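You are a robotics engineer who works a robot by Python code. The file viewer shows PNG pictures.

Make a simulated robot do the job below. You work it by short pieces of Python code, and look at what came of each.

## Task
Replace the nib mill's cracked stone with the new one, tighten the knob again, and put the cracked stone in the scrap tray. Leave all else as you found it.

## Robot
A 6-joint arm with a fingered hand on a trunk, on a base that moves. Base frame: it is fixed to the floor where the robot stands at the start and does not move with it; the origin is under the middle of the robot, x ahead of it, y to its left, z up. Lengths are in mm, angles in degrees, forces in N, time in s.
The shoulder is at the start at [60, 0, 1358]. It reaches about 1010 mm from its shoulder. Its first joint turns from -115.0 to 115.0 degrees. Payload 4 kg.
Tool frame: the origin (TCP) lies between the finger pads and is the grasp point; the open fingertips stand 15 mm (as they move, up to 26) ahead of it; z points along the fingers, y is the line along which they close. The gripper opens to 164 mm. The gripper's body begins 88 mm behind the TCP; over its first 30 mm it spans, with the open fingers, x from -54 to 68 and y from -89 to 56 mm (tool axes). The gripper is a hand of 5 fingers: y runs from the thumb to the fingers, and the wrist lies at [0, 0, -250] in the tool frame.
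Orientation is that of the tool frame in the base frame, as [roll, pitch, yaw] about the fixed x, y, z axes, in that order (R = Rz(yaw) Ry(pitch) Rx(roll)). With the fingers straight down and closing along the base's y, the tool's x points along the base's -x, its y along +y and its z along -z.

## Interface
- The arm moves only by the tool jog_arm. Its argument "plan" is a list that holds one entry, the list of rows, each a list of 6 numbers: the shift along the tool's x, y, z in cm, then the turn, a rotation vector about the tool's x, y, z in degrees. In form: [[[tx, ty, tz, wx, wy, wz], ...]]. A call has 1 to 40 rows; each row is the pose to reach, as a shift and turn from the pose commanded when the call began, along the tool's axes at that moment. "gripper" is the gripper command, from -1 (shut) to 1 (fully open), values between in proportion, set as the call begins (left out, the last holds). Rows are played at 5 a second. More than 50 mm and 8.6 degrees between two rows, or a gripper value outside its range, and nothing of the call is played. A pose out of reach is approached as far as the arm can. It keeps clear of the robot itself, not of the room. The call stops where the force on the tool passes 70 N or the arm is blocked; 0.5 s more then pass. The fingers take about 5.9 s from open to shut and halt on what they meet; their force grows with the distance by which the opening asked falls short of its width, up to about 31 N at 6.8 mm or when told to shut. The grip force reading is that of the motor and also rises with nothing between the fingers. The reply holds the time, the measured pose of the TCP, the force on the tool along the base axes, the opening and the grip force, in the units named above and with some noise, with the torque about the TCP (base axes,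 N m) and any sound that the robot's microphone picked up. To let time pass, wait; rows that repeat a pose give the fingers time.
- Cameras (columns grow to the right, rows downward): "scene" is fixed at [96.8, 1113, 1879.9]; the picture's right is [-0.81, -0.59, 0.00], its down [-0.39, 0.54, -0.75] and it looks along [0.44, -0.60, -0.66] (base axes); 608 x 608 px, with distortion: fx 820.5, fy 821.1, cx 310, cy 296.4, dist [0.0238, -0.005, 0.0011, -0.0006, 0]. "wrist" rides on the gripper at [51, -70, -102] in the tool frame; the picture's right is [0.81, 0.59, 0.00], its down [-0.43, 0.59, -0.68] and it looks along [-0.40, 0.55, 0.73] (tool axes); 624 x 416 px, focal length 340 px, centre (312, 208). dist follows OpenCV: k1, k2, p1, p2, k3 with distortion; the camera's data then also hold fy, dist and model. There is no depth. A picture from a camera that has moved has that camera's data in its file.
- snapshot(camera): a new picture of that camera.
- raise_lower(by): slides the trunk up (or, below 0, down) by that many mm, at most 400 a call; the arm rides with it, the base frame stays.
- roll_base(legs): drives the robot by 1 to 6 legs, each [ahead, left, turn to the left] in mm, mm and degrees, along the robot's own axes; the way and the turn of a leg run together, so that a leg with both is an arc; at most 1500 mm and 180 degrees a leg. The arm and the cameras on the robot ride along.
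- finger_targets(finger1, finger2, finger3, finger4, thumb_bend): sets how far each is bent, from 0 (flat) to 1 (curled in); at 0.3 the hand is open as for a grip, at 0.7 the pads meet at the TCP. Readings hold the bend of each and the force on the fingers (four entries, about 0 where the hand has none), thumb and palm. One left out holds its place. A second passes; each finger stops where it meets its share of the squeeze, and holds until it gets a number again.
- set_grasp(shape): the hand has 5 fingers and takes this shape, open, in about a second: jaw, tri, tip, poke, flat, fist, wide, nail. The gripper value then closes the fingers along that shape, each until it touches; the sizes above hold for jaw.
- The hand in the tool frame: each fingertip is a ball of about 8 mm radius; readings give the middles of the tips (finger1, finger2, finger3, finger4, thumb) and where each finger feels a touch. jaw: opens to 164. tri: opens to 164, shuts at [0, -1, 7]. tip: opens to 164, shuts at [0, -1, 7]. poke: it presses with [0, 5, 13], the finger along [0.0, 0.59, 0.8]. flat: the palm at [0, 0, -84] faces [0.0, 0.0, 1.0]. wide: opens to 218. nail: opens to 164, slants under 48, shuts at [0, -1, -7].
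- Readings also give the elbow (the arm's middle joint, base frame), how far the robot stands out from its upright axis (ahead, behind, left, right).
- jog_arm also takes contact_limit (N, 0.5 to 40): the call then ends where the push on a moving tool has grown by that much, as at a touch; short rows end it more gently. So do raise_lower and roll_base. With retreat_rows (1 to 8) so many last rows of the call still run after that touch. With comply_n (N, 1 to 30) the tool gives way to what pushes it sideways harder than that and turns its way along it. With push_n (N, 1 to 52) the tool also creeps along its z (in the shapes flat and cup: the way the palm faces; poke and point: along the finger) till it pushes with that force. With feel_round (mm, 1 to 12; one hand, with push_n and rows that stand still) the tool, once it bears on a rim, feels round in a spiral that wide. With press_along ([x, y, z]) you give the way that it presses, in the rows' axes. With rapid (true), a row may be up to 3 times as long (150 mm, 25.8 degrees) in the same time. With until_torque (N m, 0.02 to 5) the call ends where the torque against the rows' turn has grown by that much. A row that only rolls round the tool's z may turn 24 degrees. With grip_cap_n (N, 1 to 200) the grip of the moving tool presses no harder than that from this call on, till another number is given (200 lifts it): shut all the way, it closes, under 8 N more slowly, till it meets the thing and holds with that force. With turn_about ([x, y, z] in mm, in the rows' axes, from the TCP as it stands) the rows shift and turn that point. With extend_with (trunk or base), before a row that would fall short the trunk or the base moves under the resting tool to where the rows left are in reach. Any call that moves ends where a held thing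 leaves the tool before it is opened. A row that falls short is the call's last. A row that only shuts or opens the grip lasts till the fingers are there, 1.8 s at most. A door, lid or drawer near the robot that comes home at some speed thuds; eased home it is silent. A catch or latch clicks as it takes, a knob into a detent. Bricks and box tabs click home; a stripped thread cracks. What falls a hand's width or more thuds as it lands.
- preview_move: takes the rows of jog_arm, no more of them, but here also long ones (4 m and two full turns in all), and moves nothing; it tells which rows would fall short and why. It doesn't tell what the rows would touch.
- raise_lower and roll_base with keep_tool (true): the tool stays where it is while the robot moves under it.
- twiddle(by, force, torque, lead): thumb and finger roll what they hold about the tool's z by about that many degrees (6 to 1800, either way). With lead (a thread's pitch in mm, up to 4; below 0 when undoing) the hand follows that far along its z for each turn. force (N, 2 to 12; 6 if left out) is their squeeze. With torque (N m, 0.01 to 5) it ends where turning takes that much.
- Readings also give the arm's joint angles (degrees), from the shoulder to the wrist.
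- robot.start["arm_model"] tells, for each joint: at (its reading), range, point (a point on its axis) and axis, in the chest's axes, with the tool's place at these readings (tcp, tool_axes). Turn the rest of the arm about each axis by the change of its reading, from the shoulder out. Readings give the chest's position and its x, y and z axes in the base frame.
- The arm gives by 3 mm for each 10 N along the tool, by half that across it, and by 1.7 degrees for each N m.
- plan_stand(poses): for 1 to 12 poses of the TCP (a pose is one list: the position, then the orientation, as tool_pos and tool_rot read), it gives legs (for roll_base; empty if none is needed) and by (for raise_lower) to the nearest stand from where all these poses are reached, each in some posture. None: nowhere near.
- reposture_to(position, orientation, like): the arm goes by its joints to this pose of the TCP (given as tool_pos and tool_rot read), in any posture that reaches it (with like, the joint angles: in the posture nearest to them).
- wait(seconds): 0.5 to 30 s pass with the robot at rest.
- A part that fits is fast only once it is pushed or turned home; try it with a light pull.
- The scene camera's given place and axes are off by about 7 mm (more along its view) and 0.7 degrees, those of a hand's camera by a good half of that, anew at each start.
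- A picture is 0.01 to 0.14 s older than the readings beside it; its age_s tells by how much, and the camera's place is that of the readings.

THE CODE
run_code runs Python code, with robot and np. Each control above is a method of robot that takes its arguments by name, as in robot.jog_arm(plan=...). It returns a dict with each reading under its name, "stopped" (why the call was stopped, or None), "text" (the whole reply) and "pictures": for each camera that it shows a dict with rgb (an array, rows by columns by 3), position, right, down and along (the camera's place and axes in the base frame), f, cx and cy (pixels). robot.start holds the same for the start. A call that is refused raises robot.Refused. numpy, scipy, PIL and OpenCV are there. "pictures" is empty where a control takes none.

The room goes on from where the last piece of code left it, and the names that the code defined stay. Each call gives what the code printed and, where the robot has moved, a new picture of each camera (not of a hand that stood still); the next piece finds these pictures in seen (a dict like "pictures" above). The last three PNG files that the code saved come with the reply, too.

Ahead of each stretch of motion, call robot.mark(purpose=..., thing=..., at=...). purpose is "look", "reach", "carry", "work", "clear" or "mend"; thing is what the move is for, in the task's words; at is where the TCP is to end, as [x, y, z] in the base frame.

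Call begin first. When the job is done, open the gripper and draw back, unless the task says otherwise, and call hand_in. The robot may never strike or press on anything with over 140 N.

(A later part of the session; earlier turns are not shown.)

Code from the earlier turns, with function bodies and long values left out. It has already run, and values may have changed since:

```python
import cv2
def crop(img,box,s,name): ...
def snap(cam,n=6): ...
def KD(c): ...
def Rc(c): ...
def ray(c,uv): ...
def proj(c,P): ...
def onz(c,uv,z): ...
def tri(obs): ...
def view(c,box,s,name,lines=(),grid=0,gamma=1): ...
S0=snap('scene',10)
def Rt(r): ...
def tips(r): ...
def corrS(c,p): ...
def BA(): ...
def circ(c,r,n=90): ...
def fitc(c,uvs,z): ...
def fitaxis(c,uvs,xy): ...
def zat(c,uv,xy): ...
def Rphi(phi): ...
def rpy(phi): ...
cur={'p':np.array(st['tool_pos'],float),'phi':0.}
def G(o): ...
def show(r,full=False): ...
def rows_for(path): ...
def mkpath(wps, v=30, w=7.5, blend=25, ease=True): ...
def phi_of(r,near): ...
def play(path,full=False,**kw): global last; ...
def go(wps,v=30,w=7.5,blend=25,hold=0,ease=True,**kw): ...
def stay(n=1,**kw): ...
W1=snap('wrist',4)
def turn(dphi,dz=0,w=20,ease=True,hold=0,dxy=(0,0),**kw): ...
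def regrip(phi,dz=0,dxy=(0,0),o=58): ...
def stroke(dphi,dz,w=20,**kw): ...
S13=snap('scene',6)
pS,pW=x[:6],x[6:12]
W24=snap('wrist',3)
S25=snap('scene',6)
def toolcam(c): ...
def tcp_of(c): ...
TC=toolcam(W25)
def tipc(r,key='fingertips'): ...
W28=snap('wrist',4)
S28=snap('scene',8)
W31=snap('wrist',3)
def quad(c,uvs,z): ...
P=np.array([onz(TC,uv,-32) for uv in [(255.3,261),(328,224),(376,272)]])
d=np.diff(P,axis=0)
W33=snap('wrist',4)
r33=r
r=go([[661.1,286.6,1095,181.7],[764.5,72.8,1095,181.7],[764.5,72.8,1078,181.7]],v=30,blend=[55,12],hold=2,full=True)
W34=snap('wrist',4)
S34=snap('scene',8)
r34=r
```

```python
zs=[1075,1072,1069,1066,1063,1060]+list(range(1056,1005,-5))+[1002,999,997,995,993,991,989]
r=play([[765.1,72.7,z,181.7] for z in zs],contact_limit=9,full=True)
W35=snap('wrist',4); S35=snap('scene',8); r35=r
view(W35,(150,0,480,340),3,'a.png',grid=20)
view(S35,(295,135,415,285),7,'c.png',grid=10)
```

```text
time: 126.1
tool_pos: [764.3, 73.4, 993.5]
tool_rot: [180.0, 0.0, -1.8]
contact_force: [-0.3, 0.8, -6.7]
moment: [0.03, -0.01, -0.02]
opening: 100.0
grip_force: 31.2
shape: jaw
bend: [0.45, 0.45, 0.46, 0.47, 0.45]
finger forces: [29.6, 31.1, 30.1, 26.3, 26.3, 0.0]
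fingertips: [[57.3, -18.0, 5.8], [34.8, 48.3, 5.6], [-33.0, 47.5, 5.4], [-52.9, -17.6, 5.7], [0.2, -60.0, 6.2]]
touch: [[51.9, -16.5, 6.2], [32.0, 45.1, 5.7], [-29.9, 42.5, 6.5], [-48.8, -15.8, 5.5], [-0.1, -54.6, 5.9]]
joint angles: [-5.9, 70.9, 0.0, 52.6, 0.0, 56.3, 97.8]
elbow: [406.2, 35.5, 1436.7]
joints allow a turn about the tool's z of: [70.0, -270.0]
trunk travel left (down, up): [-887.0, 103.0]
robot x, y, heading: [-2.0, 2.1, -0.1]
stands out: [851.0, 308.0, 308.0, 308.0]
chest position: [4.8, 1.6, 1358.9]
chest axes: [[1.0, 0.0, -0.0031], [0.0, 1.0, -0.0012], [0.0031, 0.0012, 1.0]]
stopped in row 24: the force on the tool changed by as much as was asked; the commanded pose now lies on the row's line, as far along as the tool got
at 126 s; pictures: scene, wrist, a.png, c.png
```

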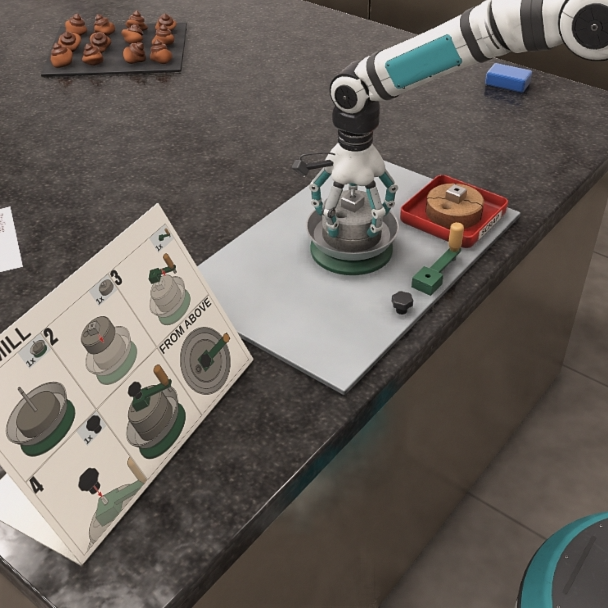

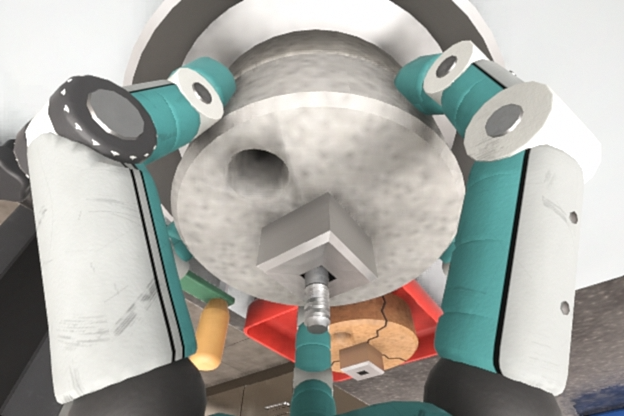

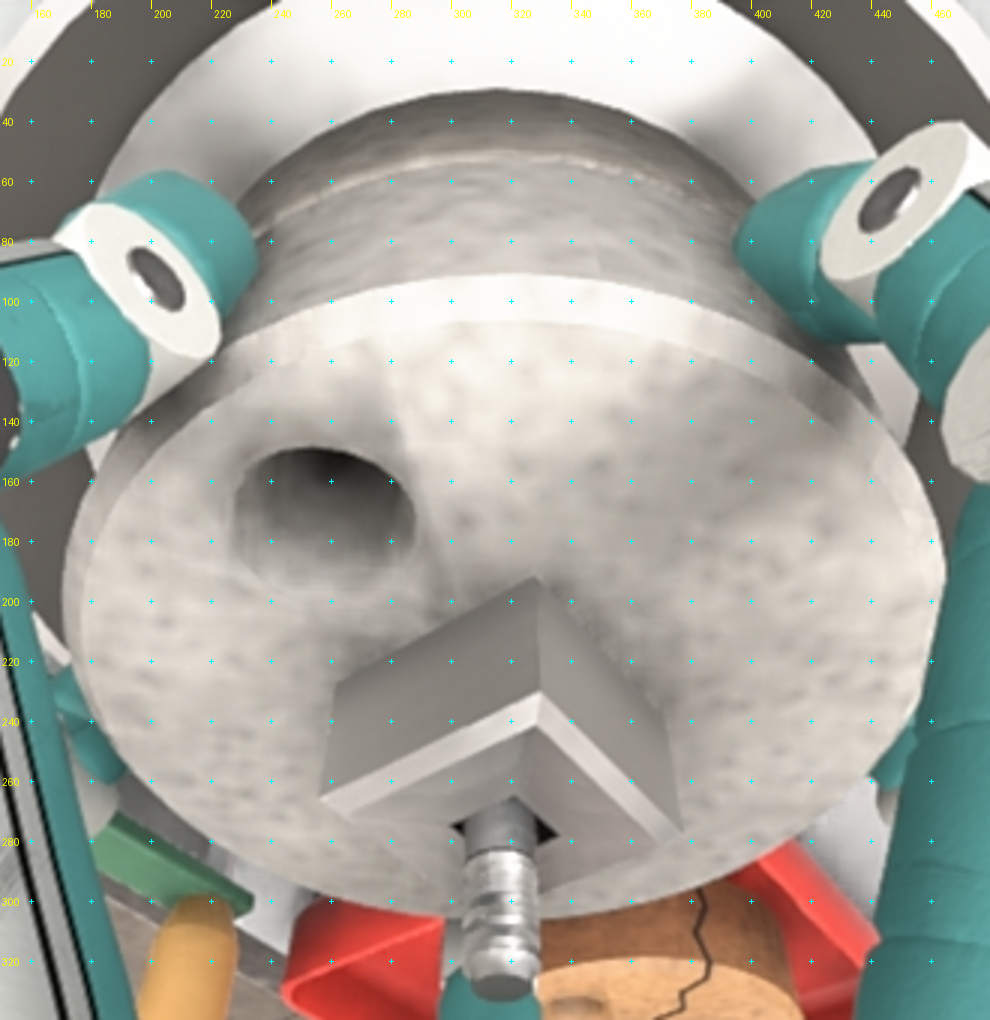

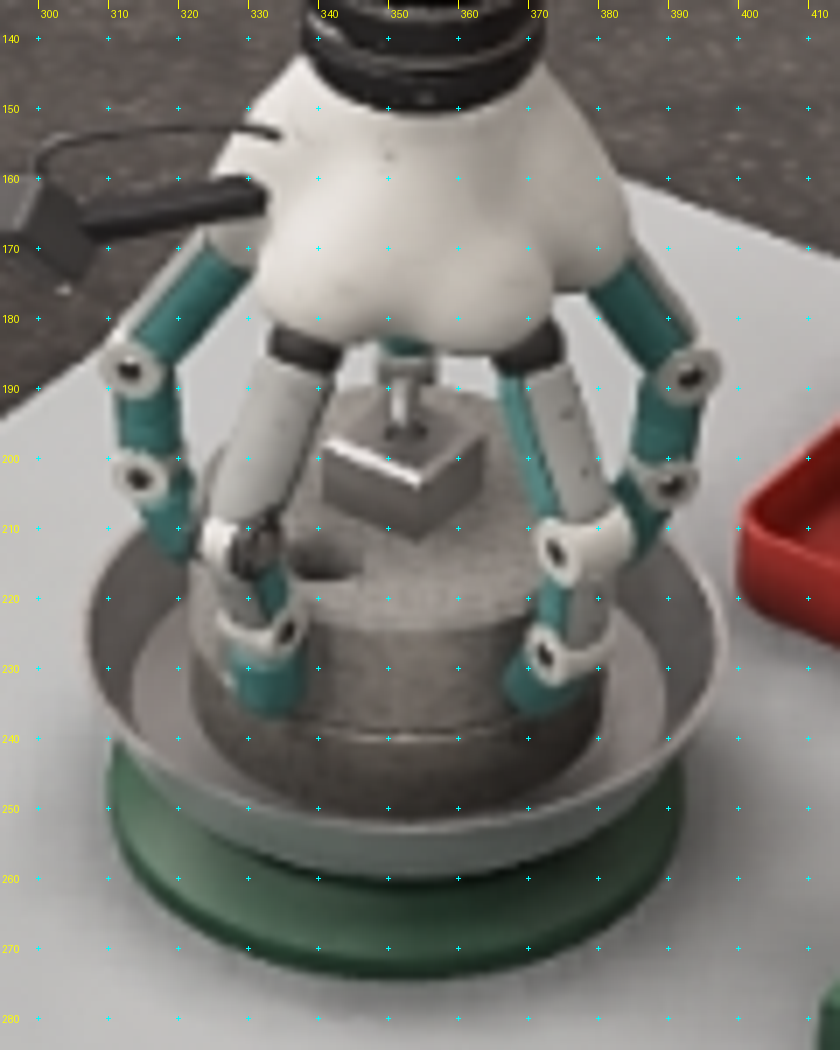

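```python
cur['phi']=181.7; cur['p']=np.array([765.1,72.7,993.8])
robot.mark(purpose='clear',thing='new stone',at=[765,73,1090])
r=stay(1,gripper=G(132))
W36=snap('wrist',3); r36=r
ch=tri([(corrS(S25,pS),(427.3,275.3)),(corrS(W24,pW),(304.5,210.7)),(corrS(W28,pW),(159.3,169.7)),(corrS(W34,pW),(160.7,175))]); print(ch)
robot.mark(purpose='reach',thing='crank',at=[float(ch[0][0]),float(ch[0][1]),928])
r=go([[765.1,72.7,1090,181.7],[ch[0][0],ch[0][1],1090,181.7],[ch[0][0],ch[0][1],968,181.7]],v=32,blend=[30,55],gripper=G(66))
W37=snap('wrist',3); S37=snap('scene',8); r37=r
view(W37,(200,40,430,280),4,'a.png',grid=20)
view(W36,(200,150,430,350),4,'b.png',grid=20)
view(S37,(295,135,415,285),8,'c.png',grid=10)
def shift(a,b,box):
    g=lambda c: cv2.cvtColor(c['rgb'],cv2.COLOR_RGB2GRAY).astype(np.float32)[box[1]:box[3],box[0]:box[2]]
    return cv2.findTransformECC(g(a),g(b),np.eye(2,3,dtype=np.float32),cv2.MOTION_TRANSLATION,(3,100,1e-6),None,1)[1][:,2]
for s_ in (S13,S28,S34,S35,S37): print(shift(S0,s_,(300,245,375,280)),shift(S0,s_,(100,250,220,400)))
print(tcp_of(W37))
```

```text
{'stopped': None, 'time': 127.8, 'tool_pos': [763.8, 73.2, 993.0], 'tool_rot': [179.9, 0.0, -1.8], 'contact_force': [-0.6, 0.1, 0.0], 'moment': [0.02, 0.03, -0.01], 'opening': 127.7, 'grip_force': 0.2, 'bend': [0.38, 0.38, 0.38, 0.38, 0.39], 'finger forces': [0.0, 0.0, 0.0, 0.0, 0.0, 0.0], 'fingertips': [[70.7, -23.6, 7.5], [43.9, 60.5, 6.3], [-42.7, 59.0, 6.0], [-70.1, -22.2, 6.2], [0.1, -73.4, 5.9]], 'joint angles': [-5.9, 71.0, 0.0, 52.5, 0.0, 56.3, 97.8]}
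(array([597.1 ,  83.89, 933.23]), [0.7, 0.2, 0.4, 0.6])
{'stopped': None, 'time': 130.9, 'tool_pos': [599.0, 83.6, 965.8], 'tool_rot': [179.9, 0.0, -1.8], 'contact_force': [0.3, -0.5, -0.9], 'moment': [-0.01, 0.05, -0.01], 'opening': 65.2, 'grip_force': 0.1, 'bend': [0.54, 0.54, 0.54, 0.54, 0.54], 'finger forces': [0.0, 0.0, 0.0, 0.1, 0.0, 0.0], 'fingertips': [[38.5, -12.5, 6.9], [23.4, 33.6, 6.8], [-23.8, 32.9, 6.7], [-38.0, -11.3, 7.8], [0.3, -41.3, 6.8]], 'joint angles': [-8.7, 52.0, 0.0, 97.1, -0.1, 30.8, 100.6]}
[ 0.09 -0.01] [0. 0.]
[ 0.01 -0.05] [-0.  0.]
[ 0.04 -0.06] [0. 0.]
[-0.18 -0.18] [-0.  0.]
[-0.16 -0.21] [-0. -0.]
[599.67  82.96 965.66]
at 131 s; pictures: scene, wrist, a.png, b.png, c.png
```

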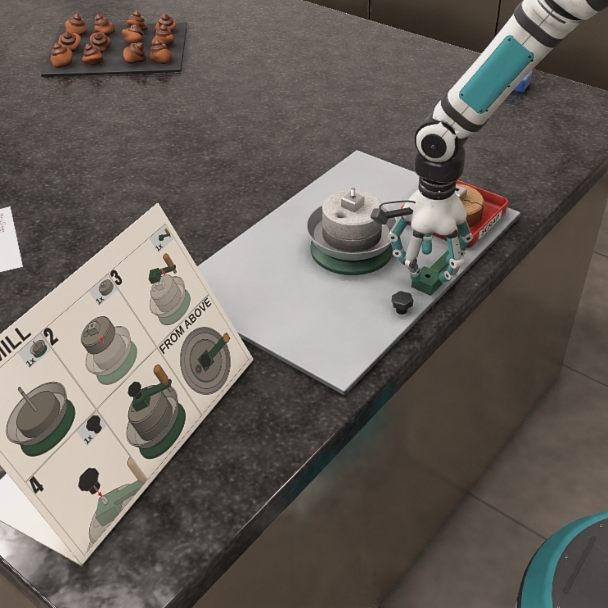

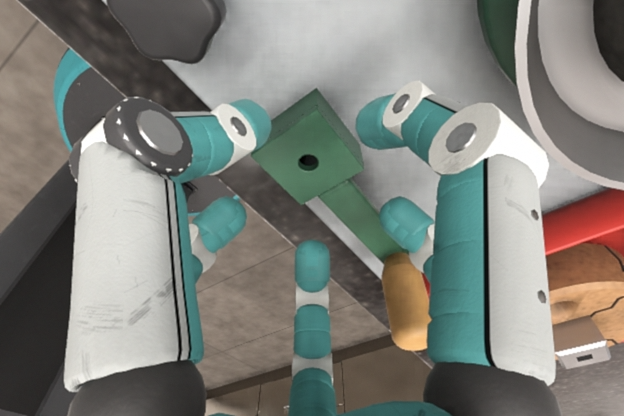

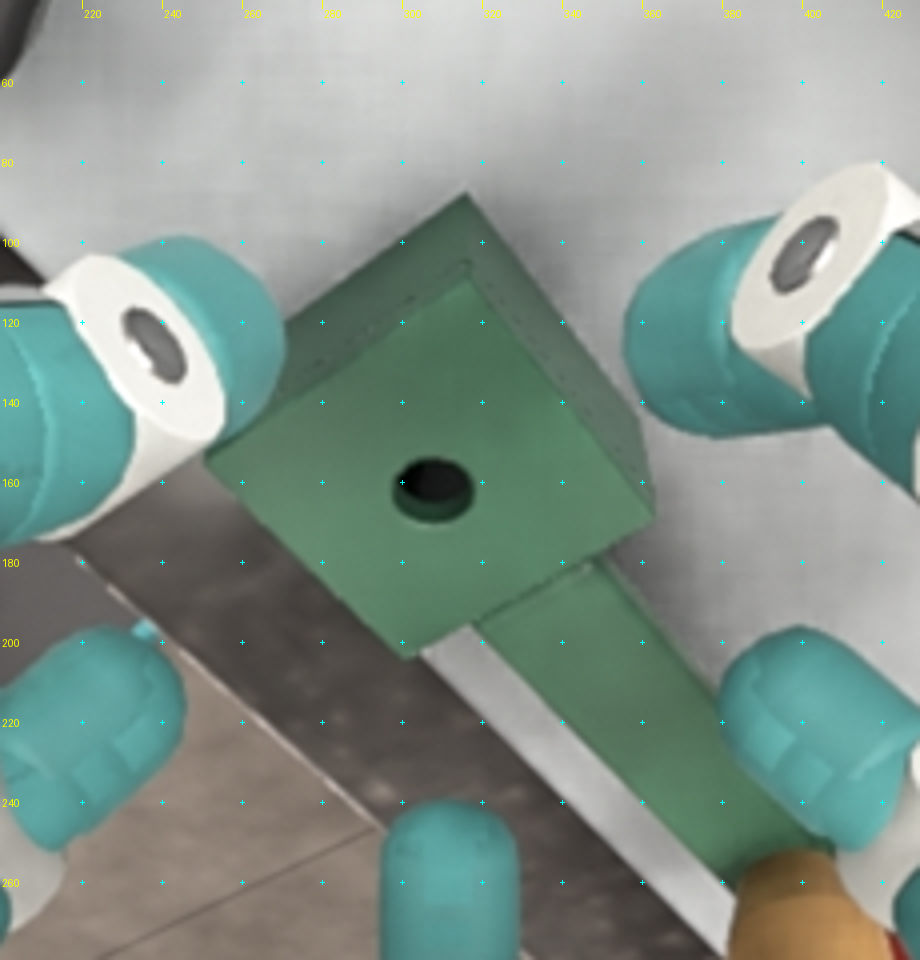

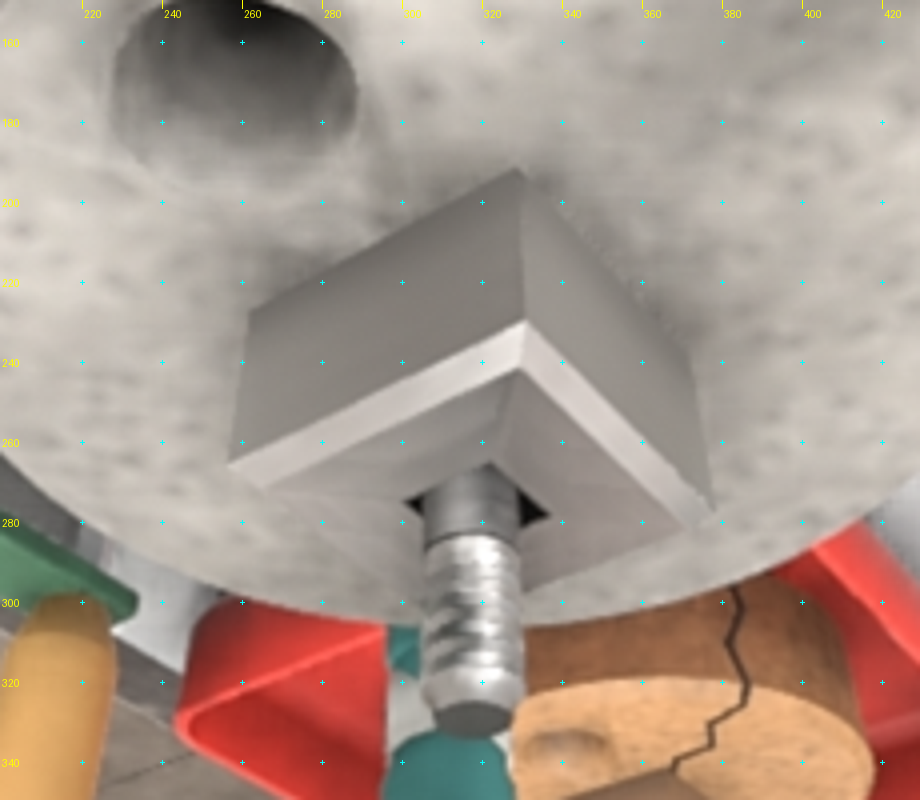

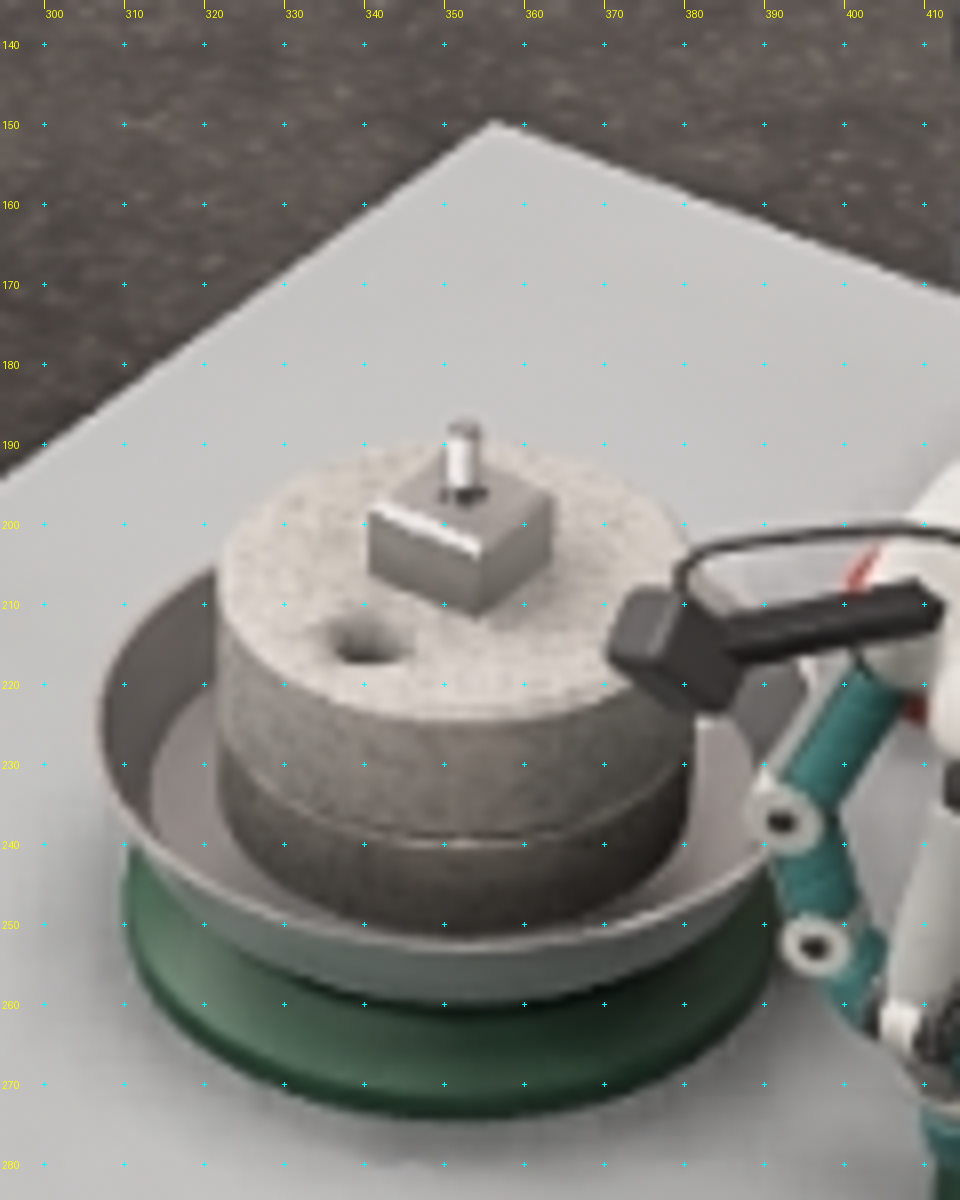

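```python
q=quad(TC,[(316.5,109),(363.3,169),(301,204.5),(251,155)],32.3); print(q,onz(TC,(307.7,162),32.3))
off=Rt(r37)@q[0]; print(off)
tgt=[cur['p'][0]+off[0]*.7,cur['p'][1]+off[1]*.7,929.5,181.7+float(q[2].mean())]; print(tgt)
r=go([tgt],v=16)
W38=snap('wrist',3); r38=r
r=stay(3,gripper=-1,full=True)
W39=snap('wrist',3); r39=r
view(W39,(180,80,450,330),4,'a.png',grid=20)
```

```text
(array([-1.53, -1.44, 32.3 ]), array([39.28, 38.99, 39.19, 38.76]), array([-0.36, -1.04, -0.03, -1.17])) [-1.59 -1.59 32.3 ]
[ -1.48   1.43 -32.3 ]
[np.float64(596.0577060234821), np.float64(84.89316778920161), 929.5, 181.05131517406338]
{'stopped': None, 'time': 132.1, 'tool_pos': [596.6, 84.5, 927.7], 'tool_rot': [179.8, 0.1, -1.3], 'contact_force': [0.4, 0.6, 0.6], 'moment': [0.01, -0.08, 0.0], 'opening': 65.2, 'grip_force': 0.1, 'bend': [0.54, 0.54, 0.54, 0.54, 0.54], 'finger forces': [0.9, 0.1, 0.0, 0.0, 0.1, 0.0], 'fingertips': [[38.5, -12.5, 6.9], [23.4, 33.6, 6.8], [-23.8, 32.9, 6.7], [-38.0, -11.3, 7.8], [0.3, -41.3, 6.8]], 'joint angles': [-9.0, 56.9, 0.0, 95.1, -0.2, 28.0, 100.5]}
time: 134.0
tool_pos: [596.7, 84.7, 927.3]
tool_rot: [-179.8, 0.0, -1.4]
contact_force: [0.0, 0.4, 0.6]
mean force: [-0.1, -0.1, 0.29]
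moment: [0.11, -0.01, -0.01]
opening: 40.6
grip_force: 31.4
shape: jaw
bend: [0.62, 0.62, 0.62, 0.62, 0.6]
finger forces: [25.5, 25.3, 23.2, 26.3, 31.2, 0.0]
fingertips: [[23.3, -7.5, 5.0], [12.8, 23.0, 6.4], [-13.5, 23.0, 3.9], [-24.5, -6.9, 6.1], [-0.4, -25.9, 6.0]]
touch: [[20.2, -6.7, 5.3], [12.9, 18.5, 5.3], [-13.2, 18.5, 4.1], [-19.6, -6.3, 6.8], [0.1, -21.6, 5.8]]
joint angles: [-8.9, 56.9, 0.0, 95.2, 0.3, 27.9, 100.0]
elbow: [372.0, 48.5, 1518.2]
joints allow a turn about the tool's z of: [70.0, -270.0]
trunk travel left (down, up): [-887.0, 103.0]
robot x, y, heading: [-2.0, 2.1, -0.1]
stands out: [672.0, 308.0, 308.0, 308.0]
chest position: [3.0, 1.6, 1359.0]
chest axes: [[1.0, 0.0, -0.0022], [0.0, 1.0, -0.0012], [0.0022, 0.0012, 1.0]]
at 134 s; pictures: scene, wrist, a.png
```

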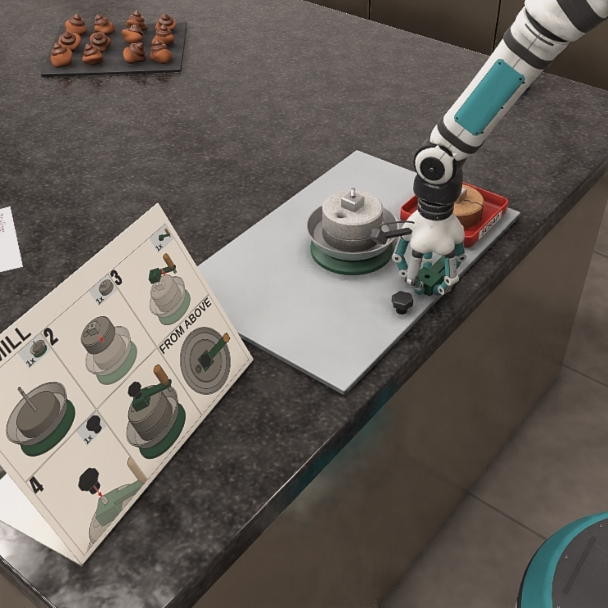

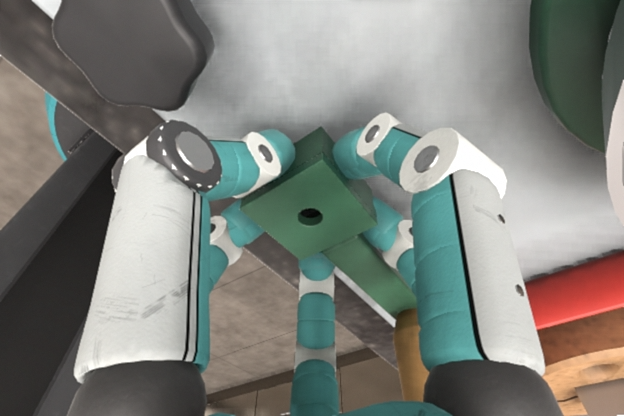

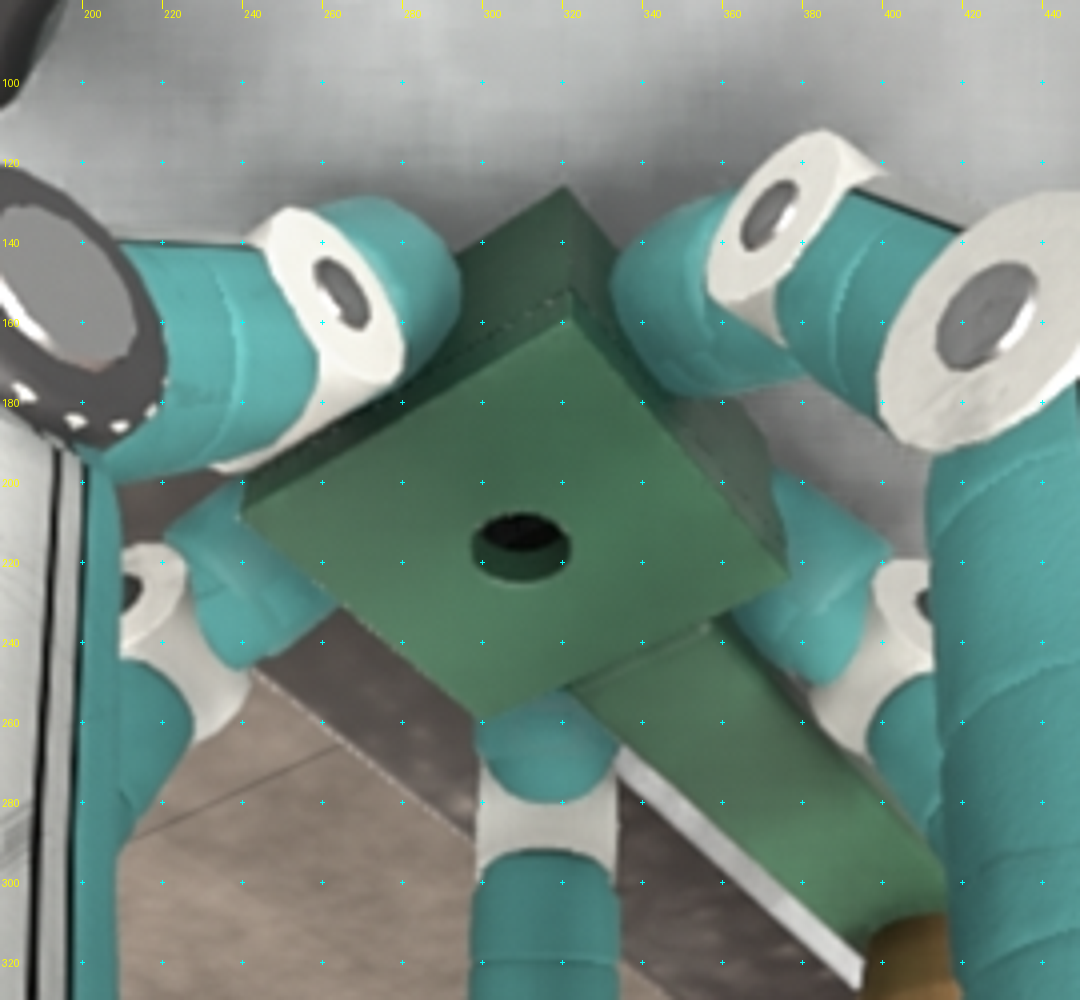

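```python
robot.mark(purpose='carry',thing='crank',at=[766.4,72.4,1027])
r=go([[cur['p'][0],cur['p'][1],1092,181.2],[766.6,72.2,1092,181.4],[766.6,72.2,1076,181.4]],v=30,blend=[50,12],hold=2,full=True)
W40=snap('wrist',4); S40=snap('scene',8); r40=r
print(tcp_of(W40))
view(W40,(180,40,450,290),4,'a.png',grid=20)
view(S40,(295,105,415,255),7,'c.png',grid=10)
```

```text
time: 137.0
tool_pos: [765.4, 73.8, 1076.4]
tool_rot: [-179.8, 0.0, -1.4]
contact_force: [-0.6, -0.2, -3.2]
mean force: [0.17, 0.13, -2.52]
moment: [0.12, -0.01, 0.0]
opening: 40.6
grip_force: 31.2
shape: jaw
bend: [0.62, 0.62, 0.62, 0.62, 0.6]
finger forces: [28.0, 26.7, 23.6, 27.6, 34.9, 0.0]
fingertips: [[24.1, -7.7, 4.8], [13.9, 22.7, 6.1], [-13.6, 21.9, 5.5], [-25.1, -8.0, 6.5], [-1.0, -26.7, 5.5]]
touch: [[19.5, -7.1, 5.2], [13.6, 17.9, 5.6], [-14.1, 18.1, 3.7], [-19.9, -7.6, 5.4], [0.1, -21.2, 5.8]]
joint angles: [-5.9, 62.9, 0.0, 55.0, 0.1, 62.0, 97.2]
elbow: [391.8, 35.1, 1483.9]
joints allow a turn about the tool's z of: [70.0, -270.0]
trunk travel left (down, up): [-887.0, 103.0]
robot x, y, heading: [-2.0, 2.1, -0.1]
stands out: [842.0, 308.0, 308.0, 308.0]
chest position: [3.4, 2.5, 1357.3]
chest axes: [[1.0, 0.0, -0.0026], [0.0, 1.0, -0.0011], [0.0026, 0.0011, 1.0]]
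[ 767.14   73.01 1076.65]
at 137 s; pictures: scene, wrist, a.png, c.png
```

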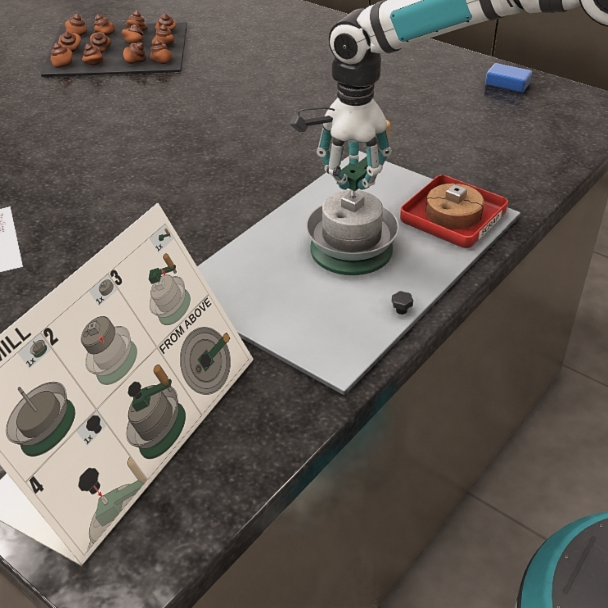

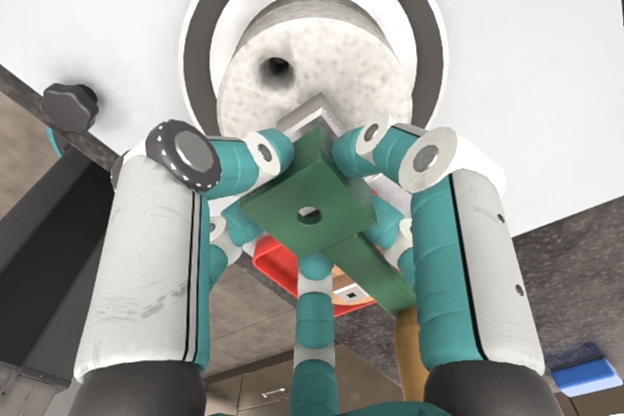

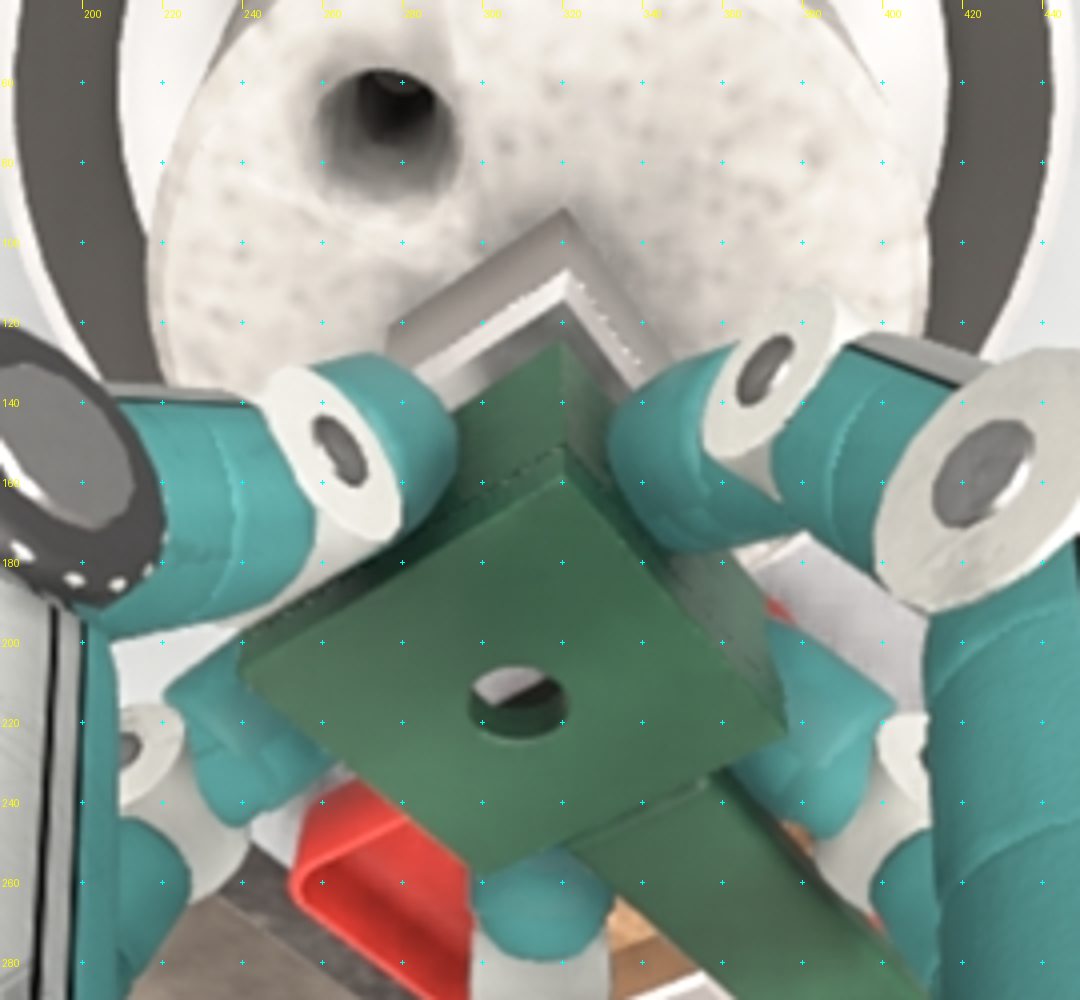

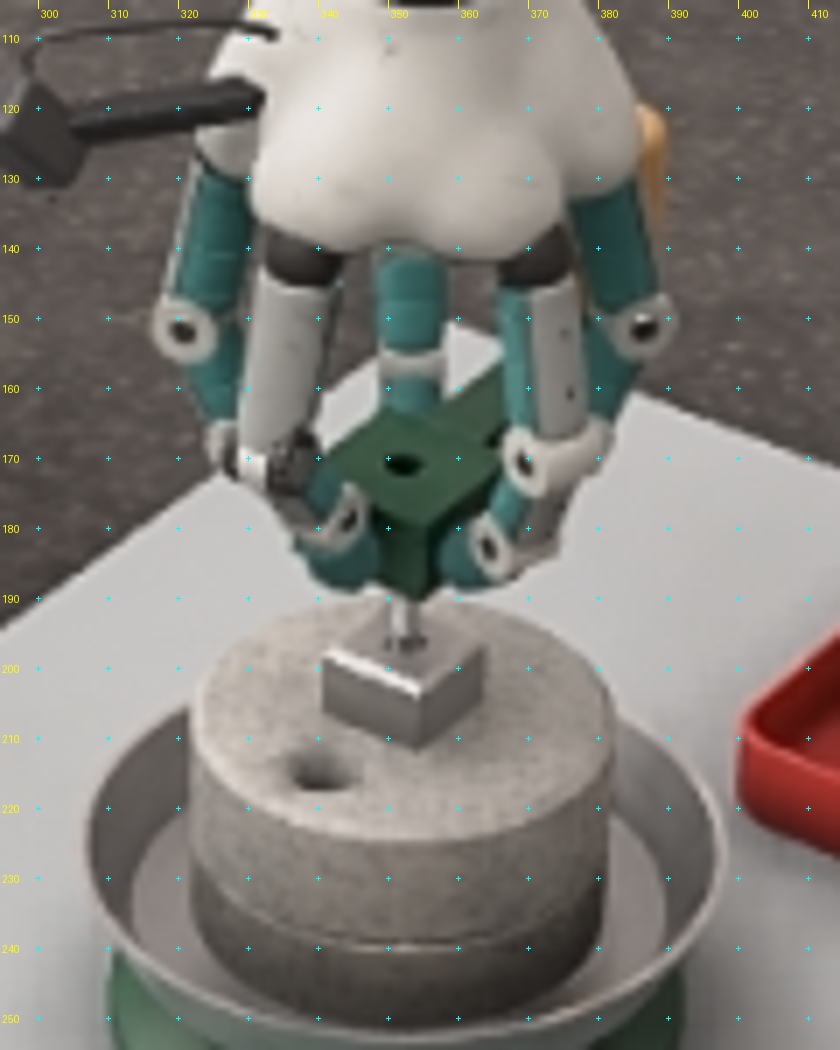

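```python
q=quad(TC,[(321,159.3),(376.5,222.5),(298.7,258.3),(238.7,206.7)],-5.8); print(q)
P=np.array([onz(TC,uv,-33.5) for uv in [(256.3,265.3),(331,229.3),(378,277.5)]]); d=np.diff(P,axis=0); ab=(np.degrees(np.arctan2(d[:,1],d[:,0]))+45)%90-45; print(np.linalg.norm(d,axis=1),ab)
dphi=float(np.clip((181.7+ab.mean())-(181.4+q[2].mean()),-1.5,1.5)); print(dphi)
ph=181.4+dphi
zs=[1072,1067,1062,1057,1053,1050,1047,1044,1041,1037,1033,1030,1028,1026,1024,1022]
r=play([[766.9,69.9,z,ph] for z in zs],contact_limit=9,full=True)
W41=snap('wrist',4); S41=snap('scene',8); r41=r
print(tcp_of(W41))
view(W41,(180,80,450,330),4,'a.png',grid=20)
view(S41,(295,125,415,255),7,'c.png',grid=10)
```

```text
(array([-0.37, -2.02, -5.8 ]), array([38.63, 39.58, 38.87, 38.64]), array([-0.82,  0.62,  0.58,  0.99]))
[29.63 29.54] [0.48 0.51]
0.4543505155005789
time: 140.9
tool_pos: [766.1, 70.5, 1028.1]
tool_rot: [179.9, 0.0, -1.9]
contact_force: [0.4, -1.6, -1.1]
moment: [0.05, 0.07, -0.03]
opening: 41.9
grip_force: 31.1
shape: jaw
bend: [0.62, 0.62, 0.62, 0.62, 0.6]
finger forces: [30.1, 26.3, 22.8, 30.8, 35.1, 0.0]
fingertips: [[24.1, -7.7, 4.8], [14.5, 21.8, 6.9], [-14.9, 21.8, 5.0], [-24.0, -9.2, 6.1], [-0.3, -26.6, 4.7]]
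touch: [[19.6, -8.0, 5.0], [15.1, 17.7, 5.9], [-15.1, 16.2, 4.9], [-20.5, -9.6, 6.6], [0.1, -23.7, 5.4]]
joint angles: [-5.7, 67.8, 0.0, 53.4, -0.1, 58.7, 97.6]
elbow: [398.6, 32.2, 1457.8]
joints allow a turn about the tool's z of: [70.0, -270.0]
trunk travel left (down, up): [-887.0, 103.0]
robot x, y, heading: [-2.0, 2.1, -0.1]
stands out: [843.0, 308.0, 308.0, 308.0]
chest position: [3.2, 2.4, 1357.3]
chest axes: [[1.0, 0.0, -0.0024], [0.0, 1.0, -0.001], [0.0024, 0.001, 1.0]]
stopped in row 16: the force on the tool changed by as much as was asked; the commanded pose now lies on the row's line, as far along as the tool got
[ 767.27   70.63 1027.66]
at 141 s; pictures: scene, wrist, a.png, c.png
```

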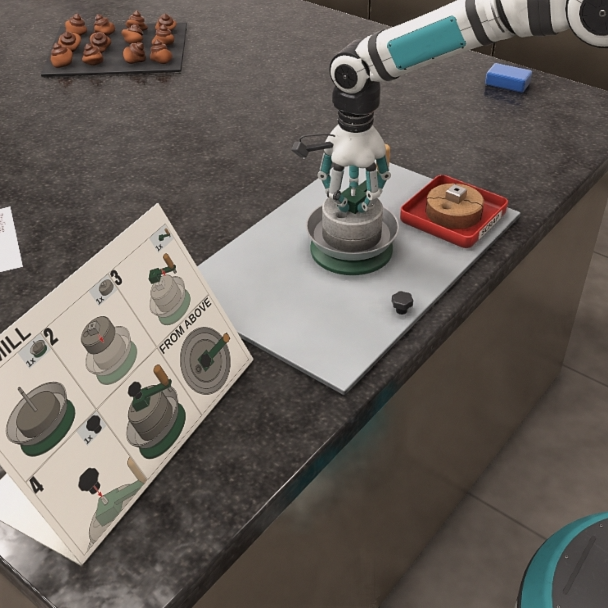

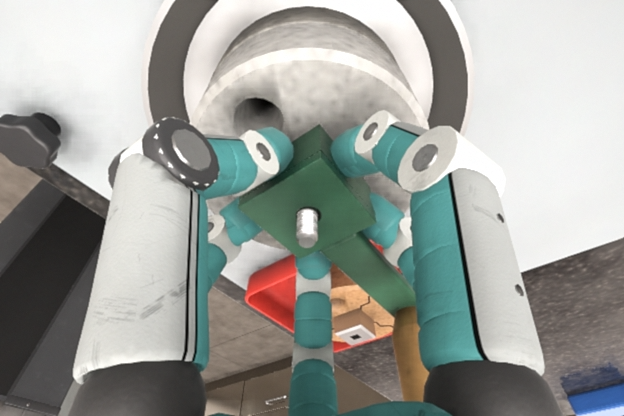

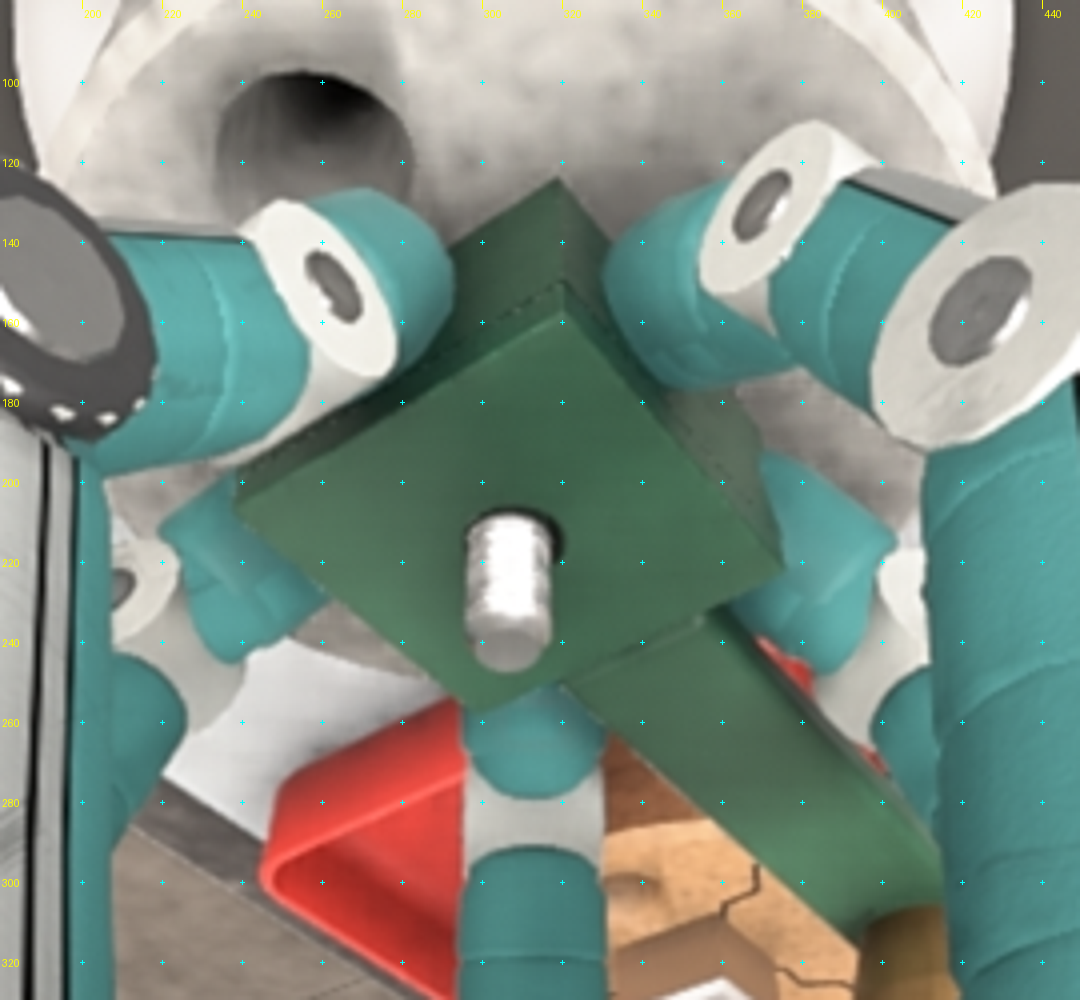

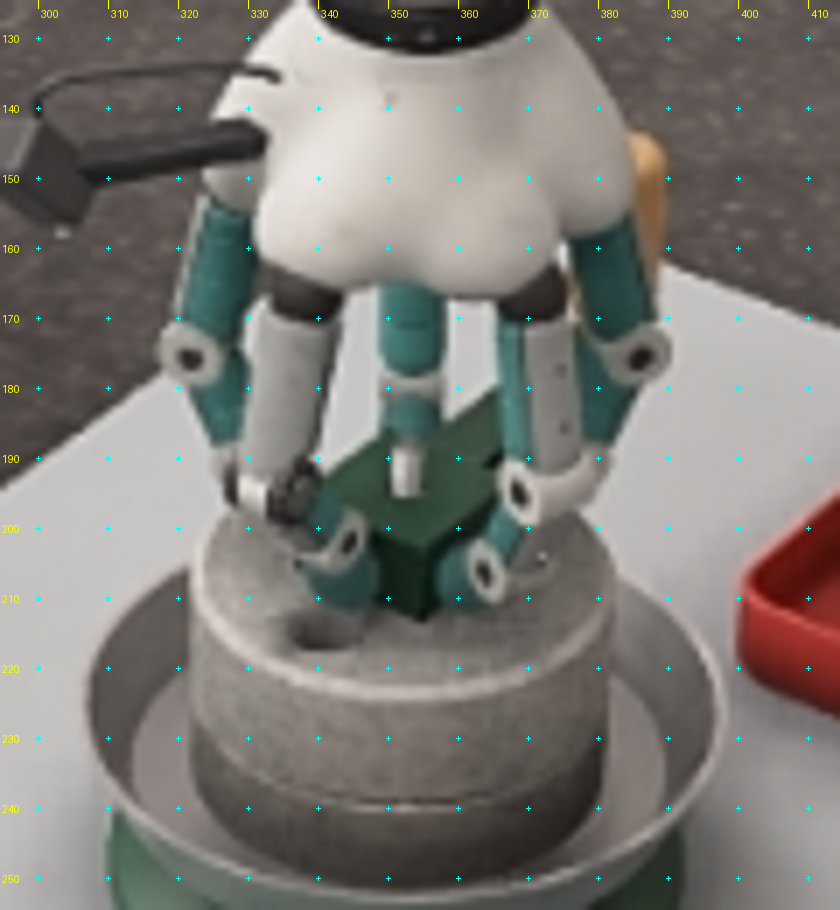

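```python
cur['phi']=ph; cur['p']=np.array([766.9,69.9,1028.0])
robot.mark(purpose='clear',thing='crank',at=[766,71,1090])
r=play([[766.9,69.9+d*.3,1028+d,ph] for d in (0.2,0.4,0.8,2,4)],gripper=G(62))
W42=snap('wrist',3); r42=r
robot.mark(purpose='reach',thing='knob',at=[599.6,167.3,937])
r=go([[766.9,71,1105,175],[625,153,1095,80],[599.3,167.3,1020,50],[599.3,167.3,972,42]],v=35,w=8.3,blend=[30,45,25])
W43=snap('wrist',3); S43=snap('scene',8); r43=r
print(tcp_of(W43))
view(W43,(200,40,430,260),4,'a.png',grid=20)
view(S43,(295,135,415,285),8,'c.png',grid=10)
print(shift(S0,S43,(300,245,360,280)))
```

```text
{'stopped': None, 'time': 143.2, 'tool_pos': [764.5, 73.8, 1030.7], 'tool_rot': [179.8, -0.1, -1.9], 'contact_force': [-0.4, -0.6, 0.2], 'moment': [0.0, -0.04, 0.01], 'opening': 63.7, 'grip_force': 0.1, 'bend': [0.55, 0.55, 0.55, 0.55, 0.54], 'finger forces': [0.0, 0.1, 0.0, 0.1, 0.1, 0.1], 'fingertips': [[37.1, -11.9, 6.3], [22.6, 31.9, 6.2], [-23.0, 31.3, 5.3], [-37.2, -11.9, 7.2], [0.8, -39.1, 5.9]], 'joint angles': [-5.9, 67.1, 0.0, 54.1, -0.2, 58.6, 97.9]}
{'stopped': None, 'time': 147.5, 'tool_pos': [597.8, 167.8, 970.3], 'tool_rot': [-179.7, 0.1, 138.1], 'contact_force': [-0.2, -0.9, -0.2], 'moment': [0.01, 0.0, 0.03], 'opening': 63.7, 'grip_force': 0.1, 'bend': [0.55, 0.55, 0.55, 0.55, 0.54], 'finger forces': [0.1, 0.0, 0.1, 0.1, 0.1, 0.1], 'fingertips': [[37.1, -11.9, 6.3], [22.6, 31.9, 6.2], [-23.0, 31.3, 5.3], [-37.2, -11.9, 7.2], [0.8, -39.1, 5.9]], 'joint angles': [-17.3, 53.3, 0.0, 93.3, -0.3, 33.4, -30.5]}
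[598.16 167.45 969.63]
[-0.19 -0.22]
at 147 s; pictures: scene, wrist, a.png, c.png
```

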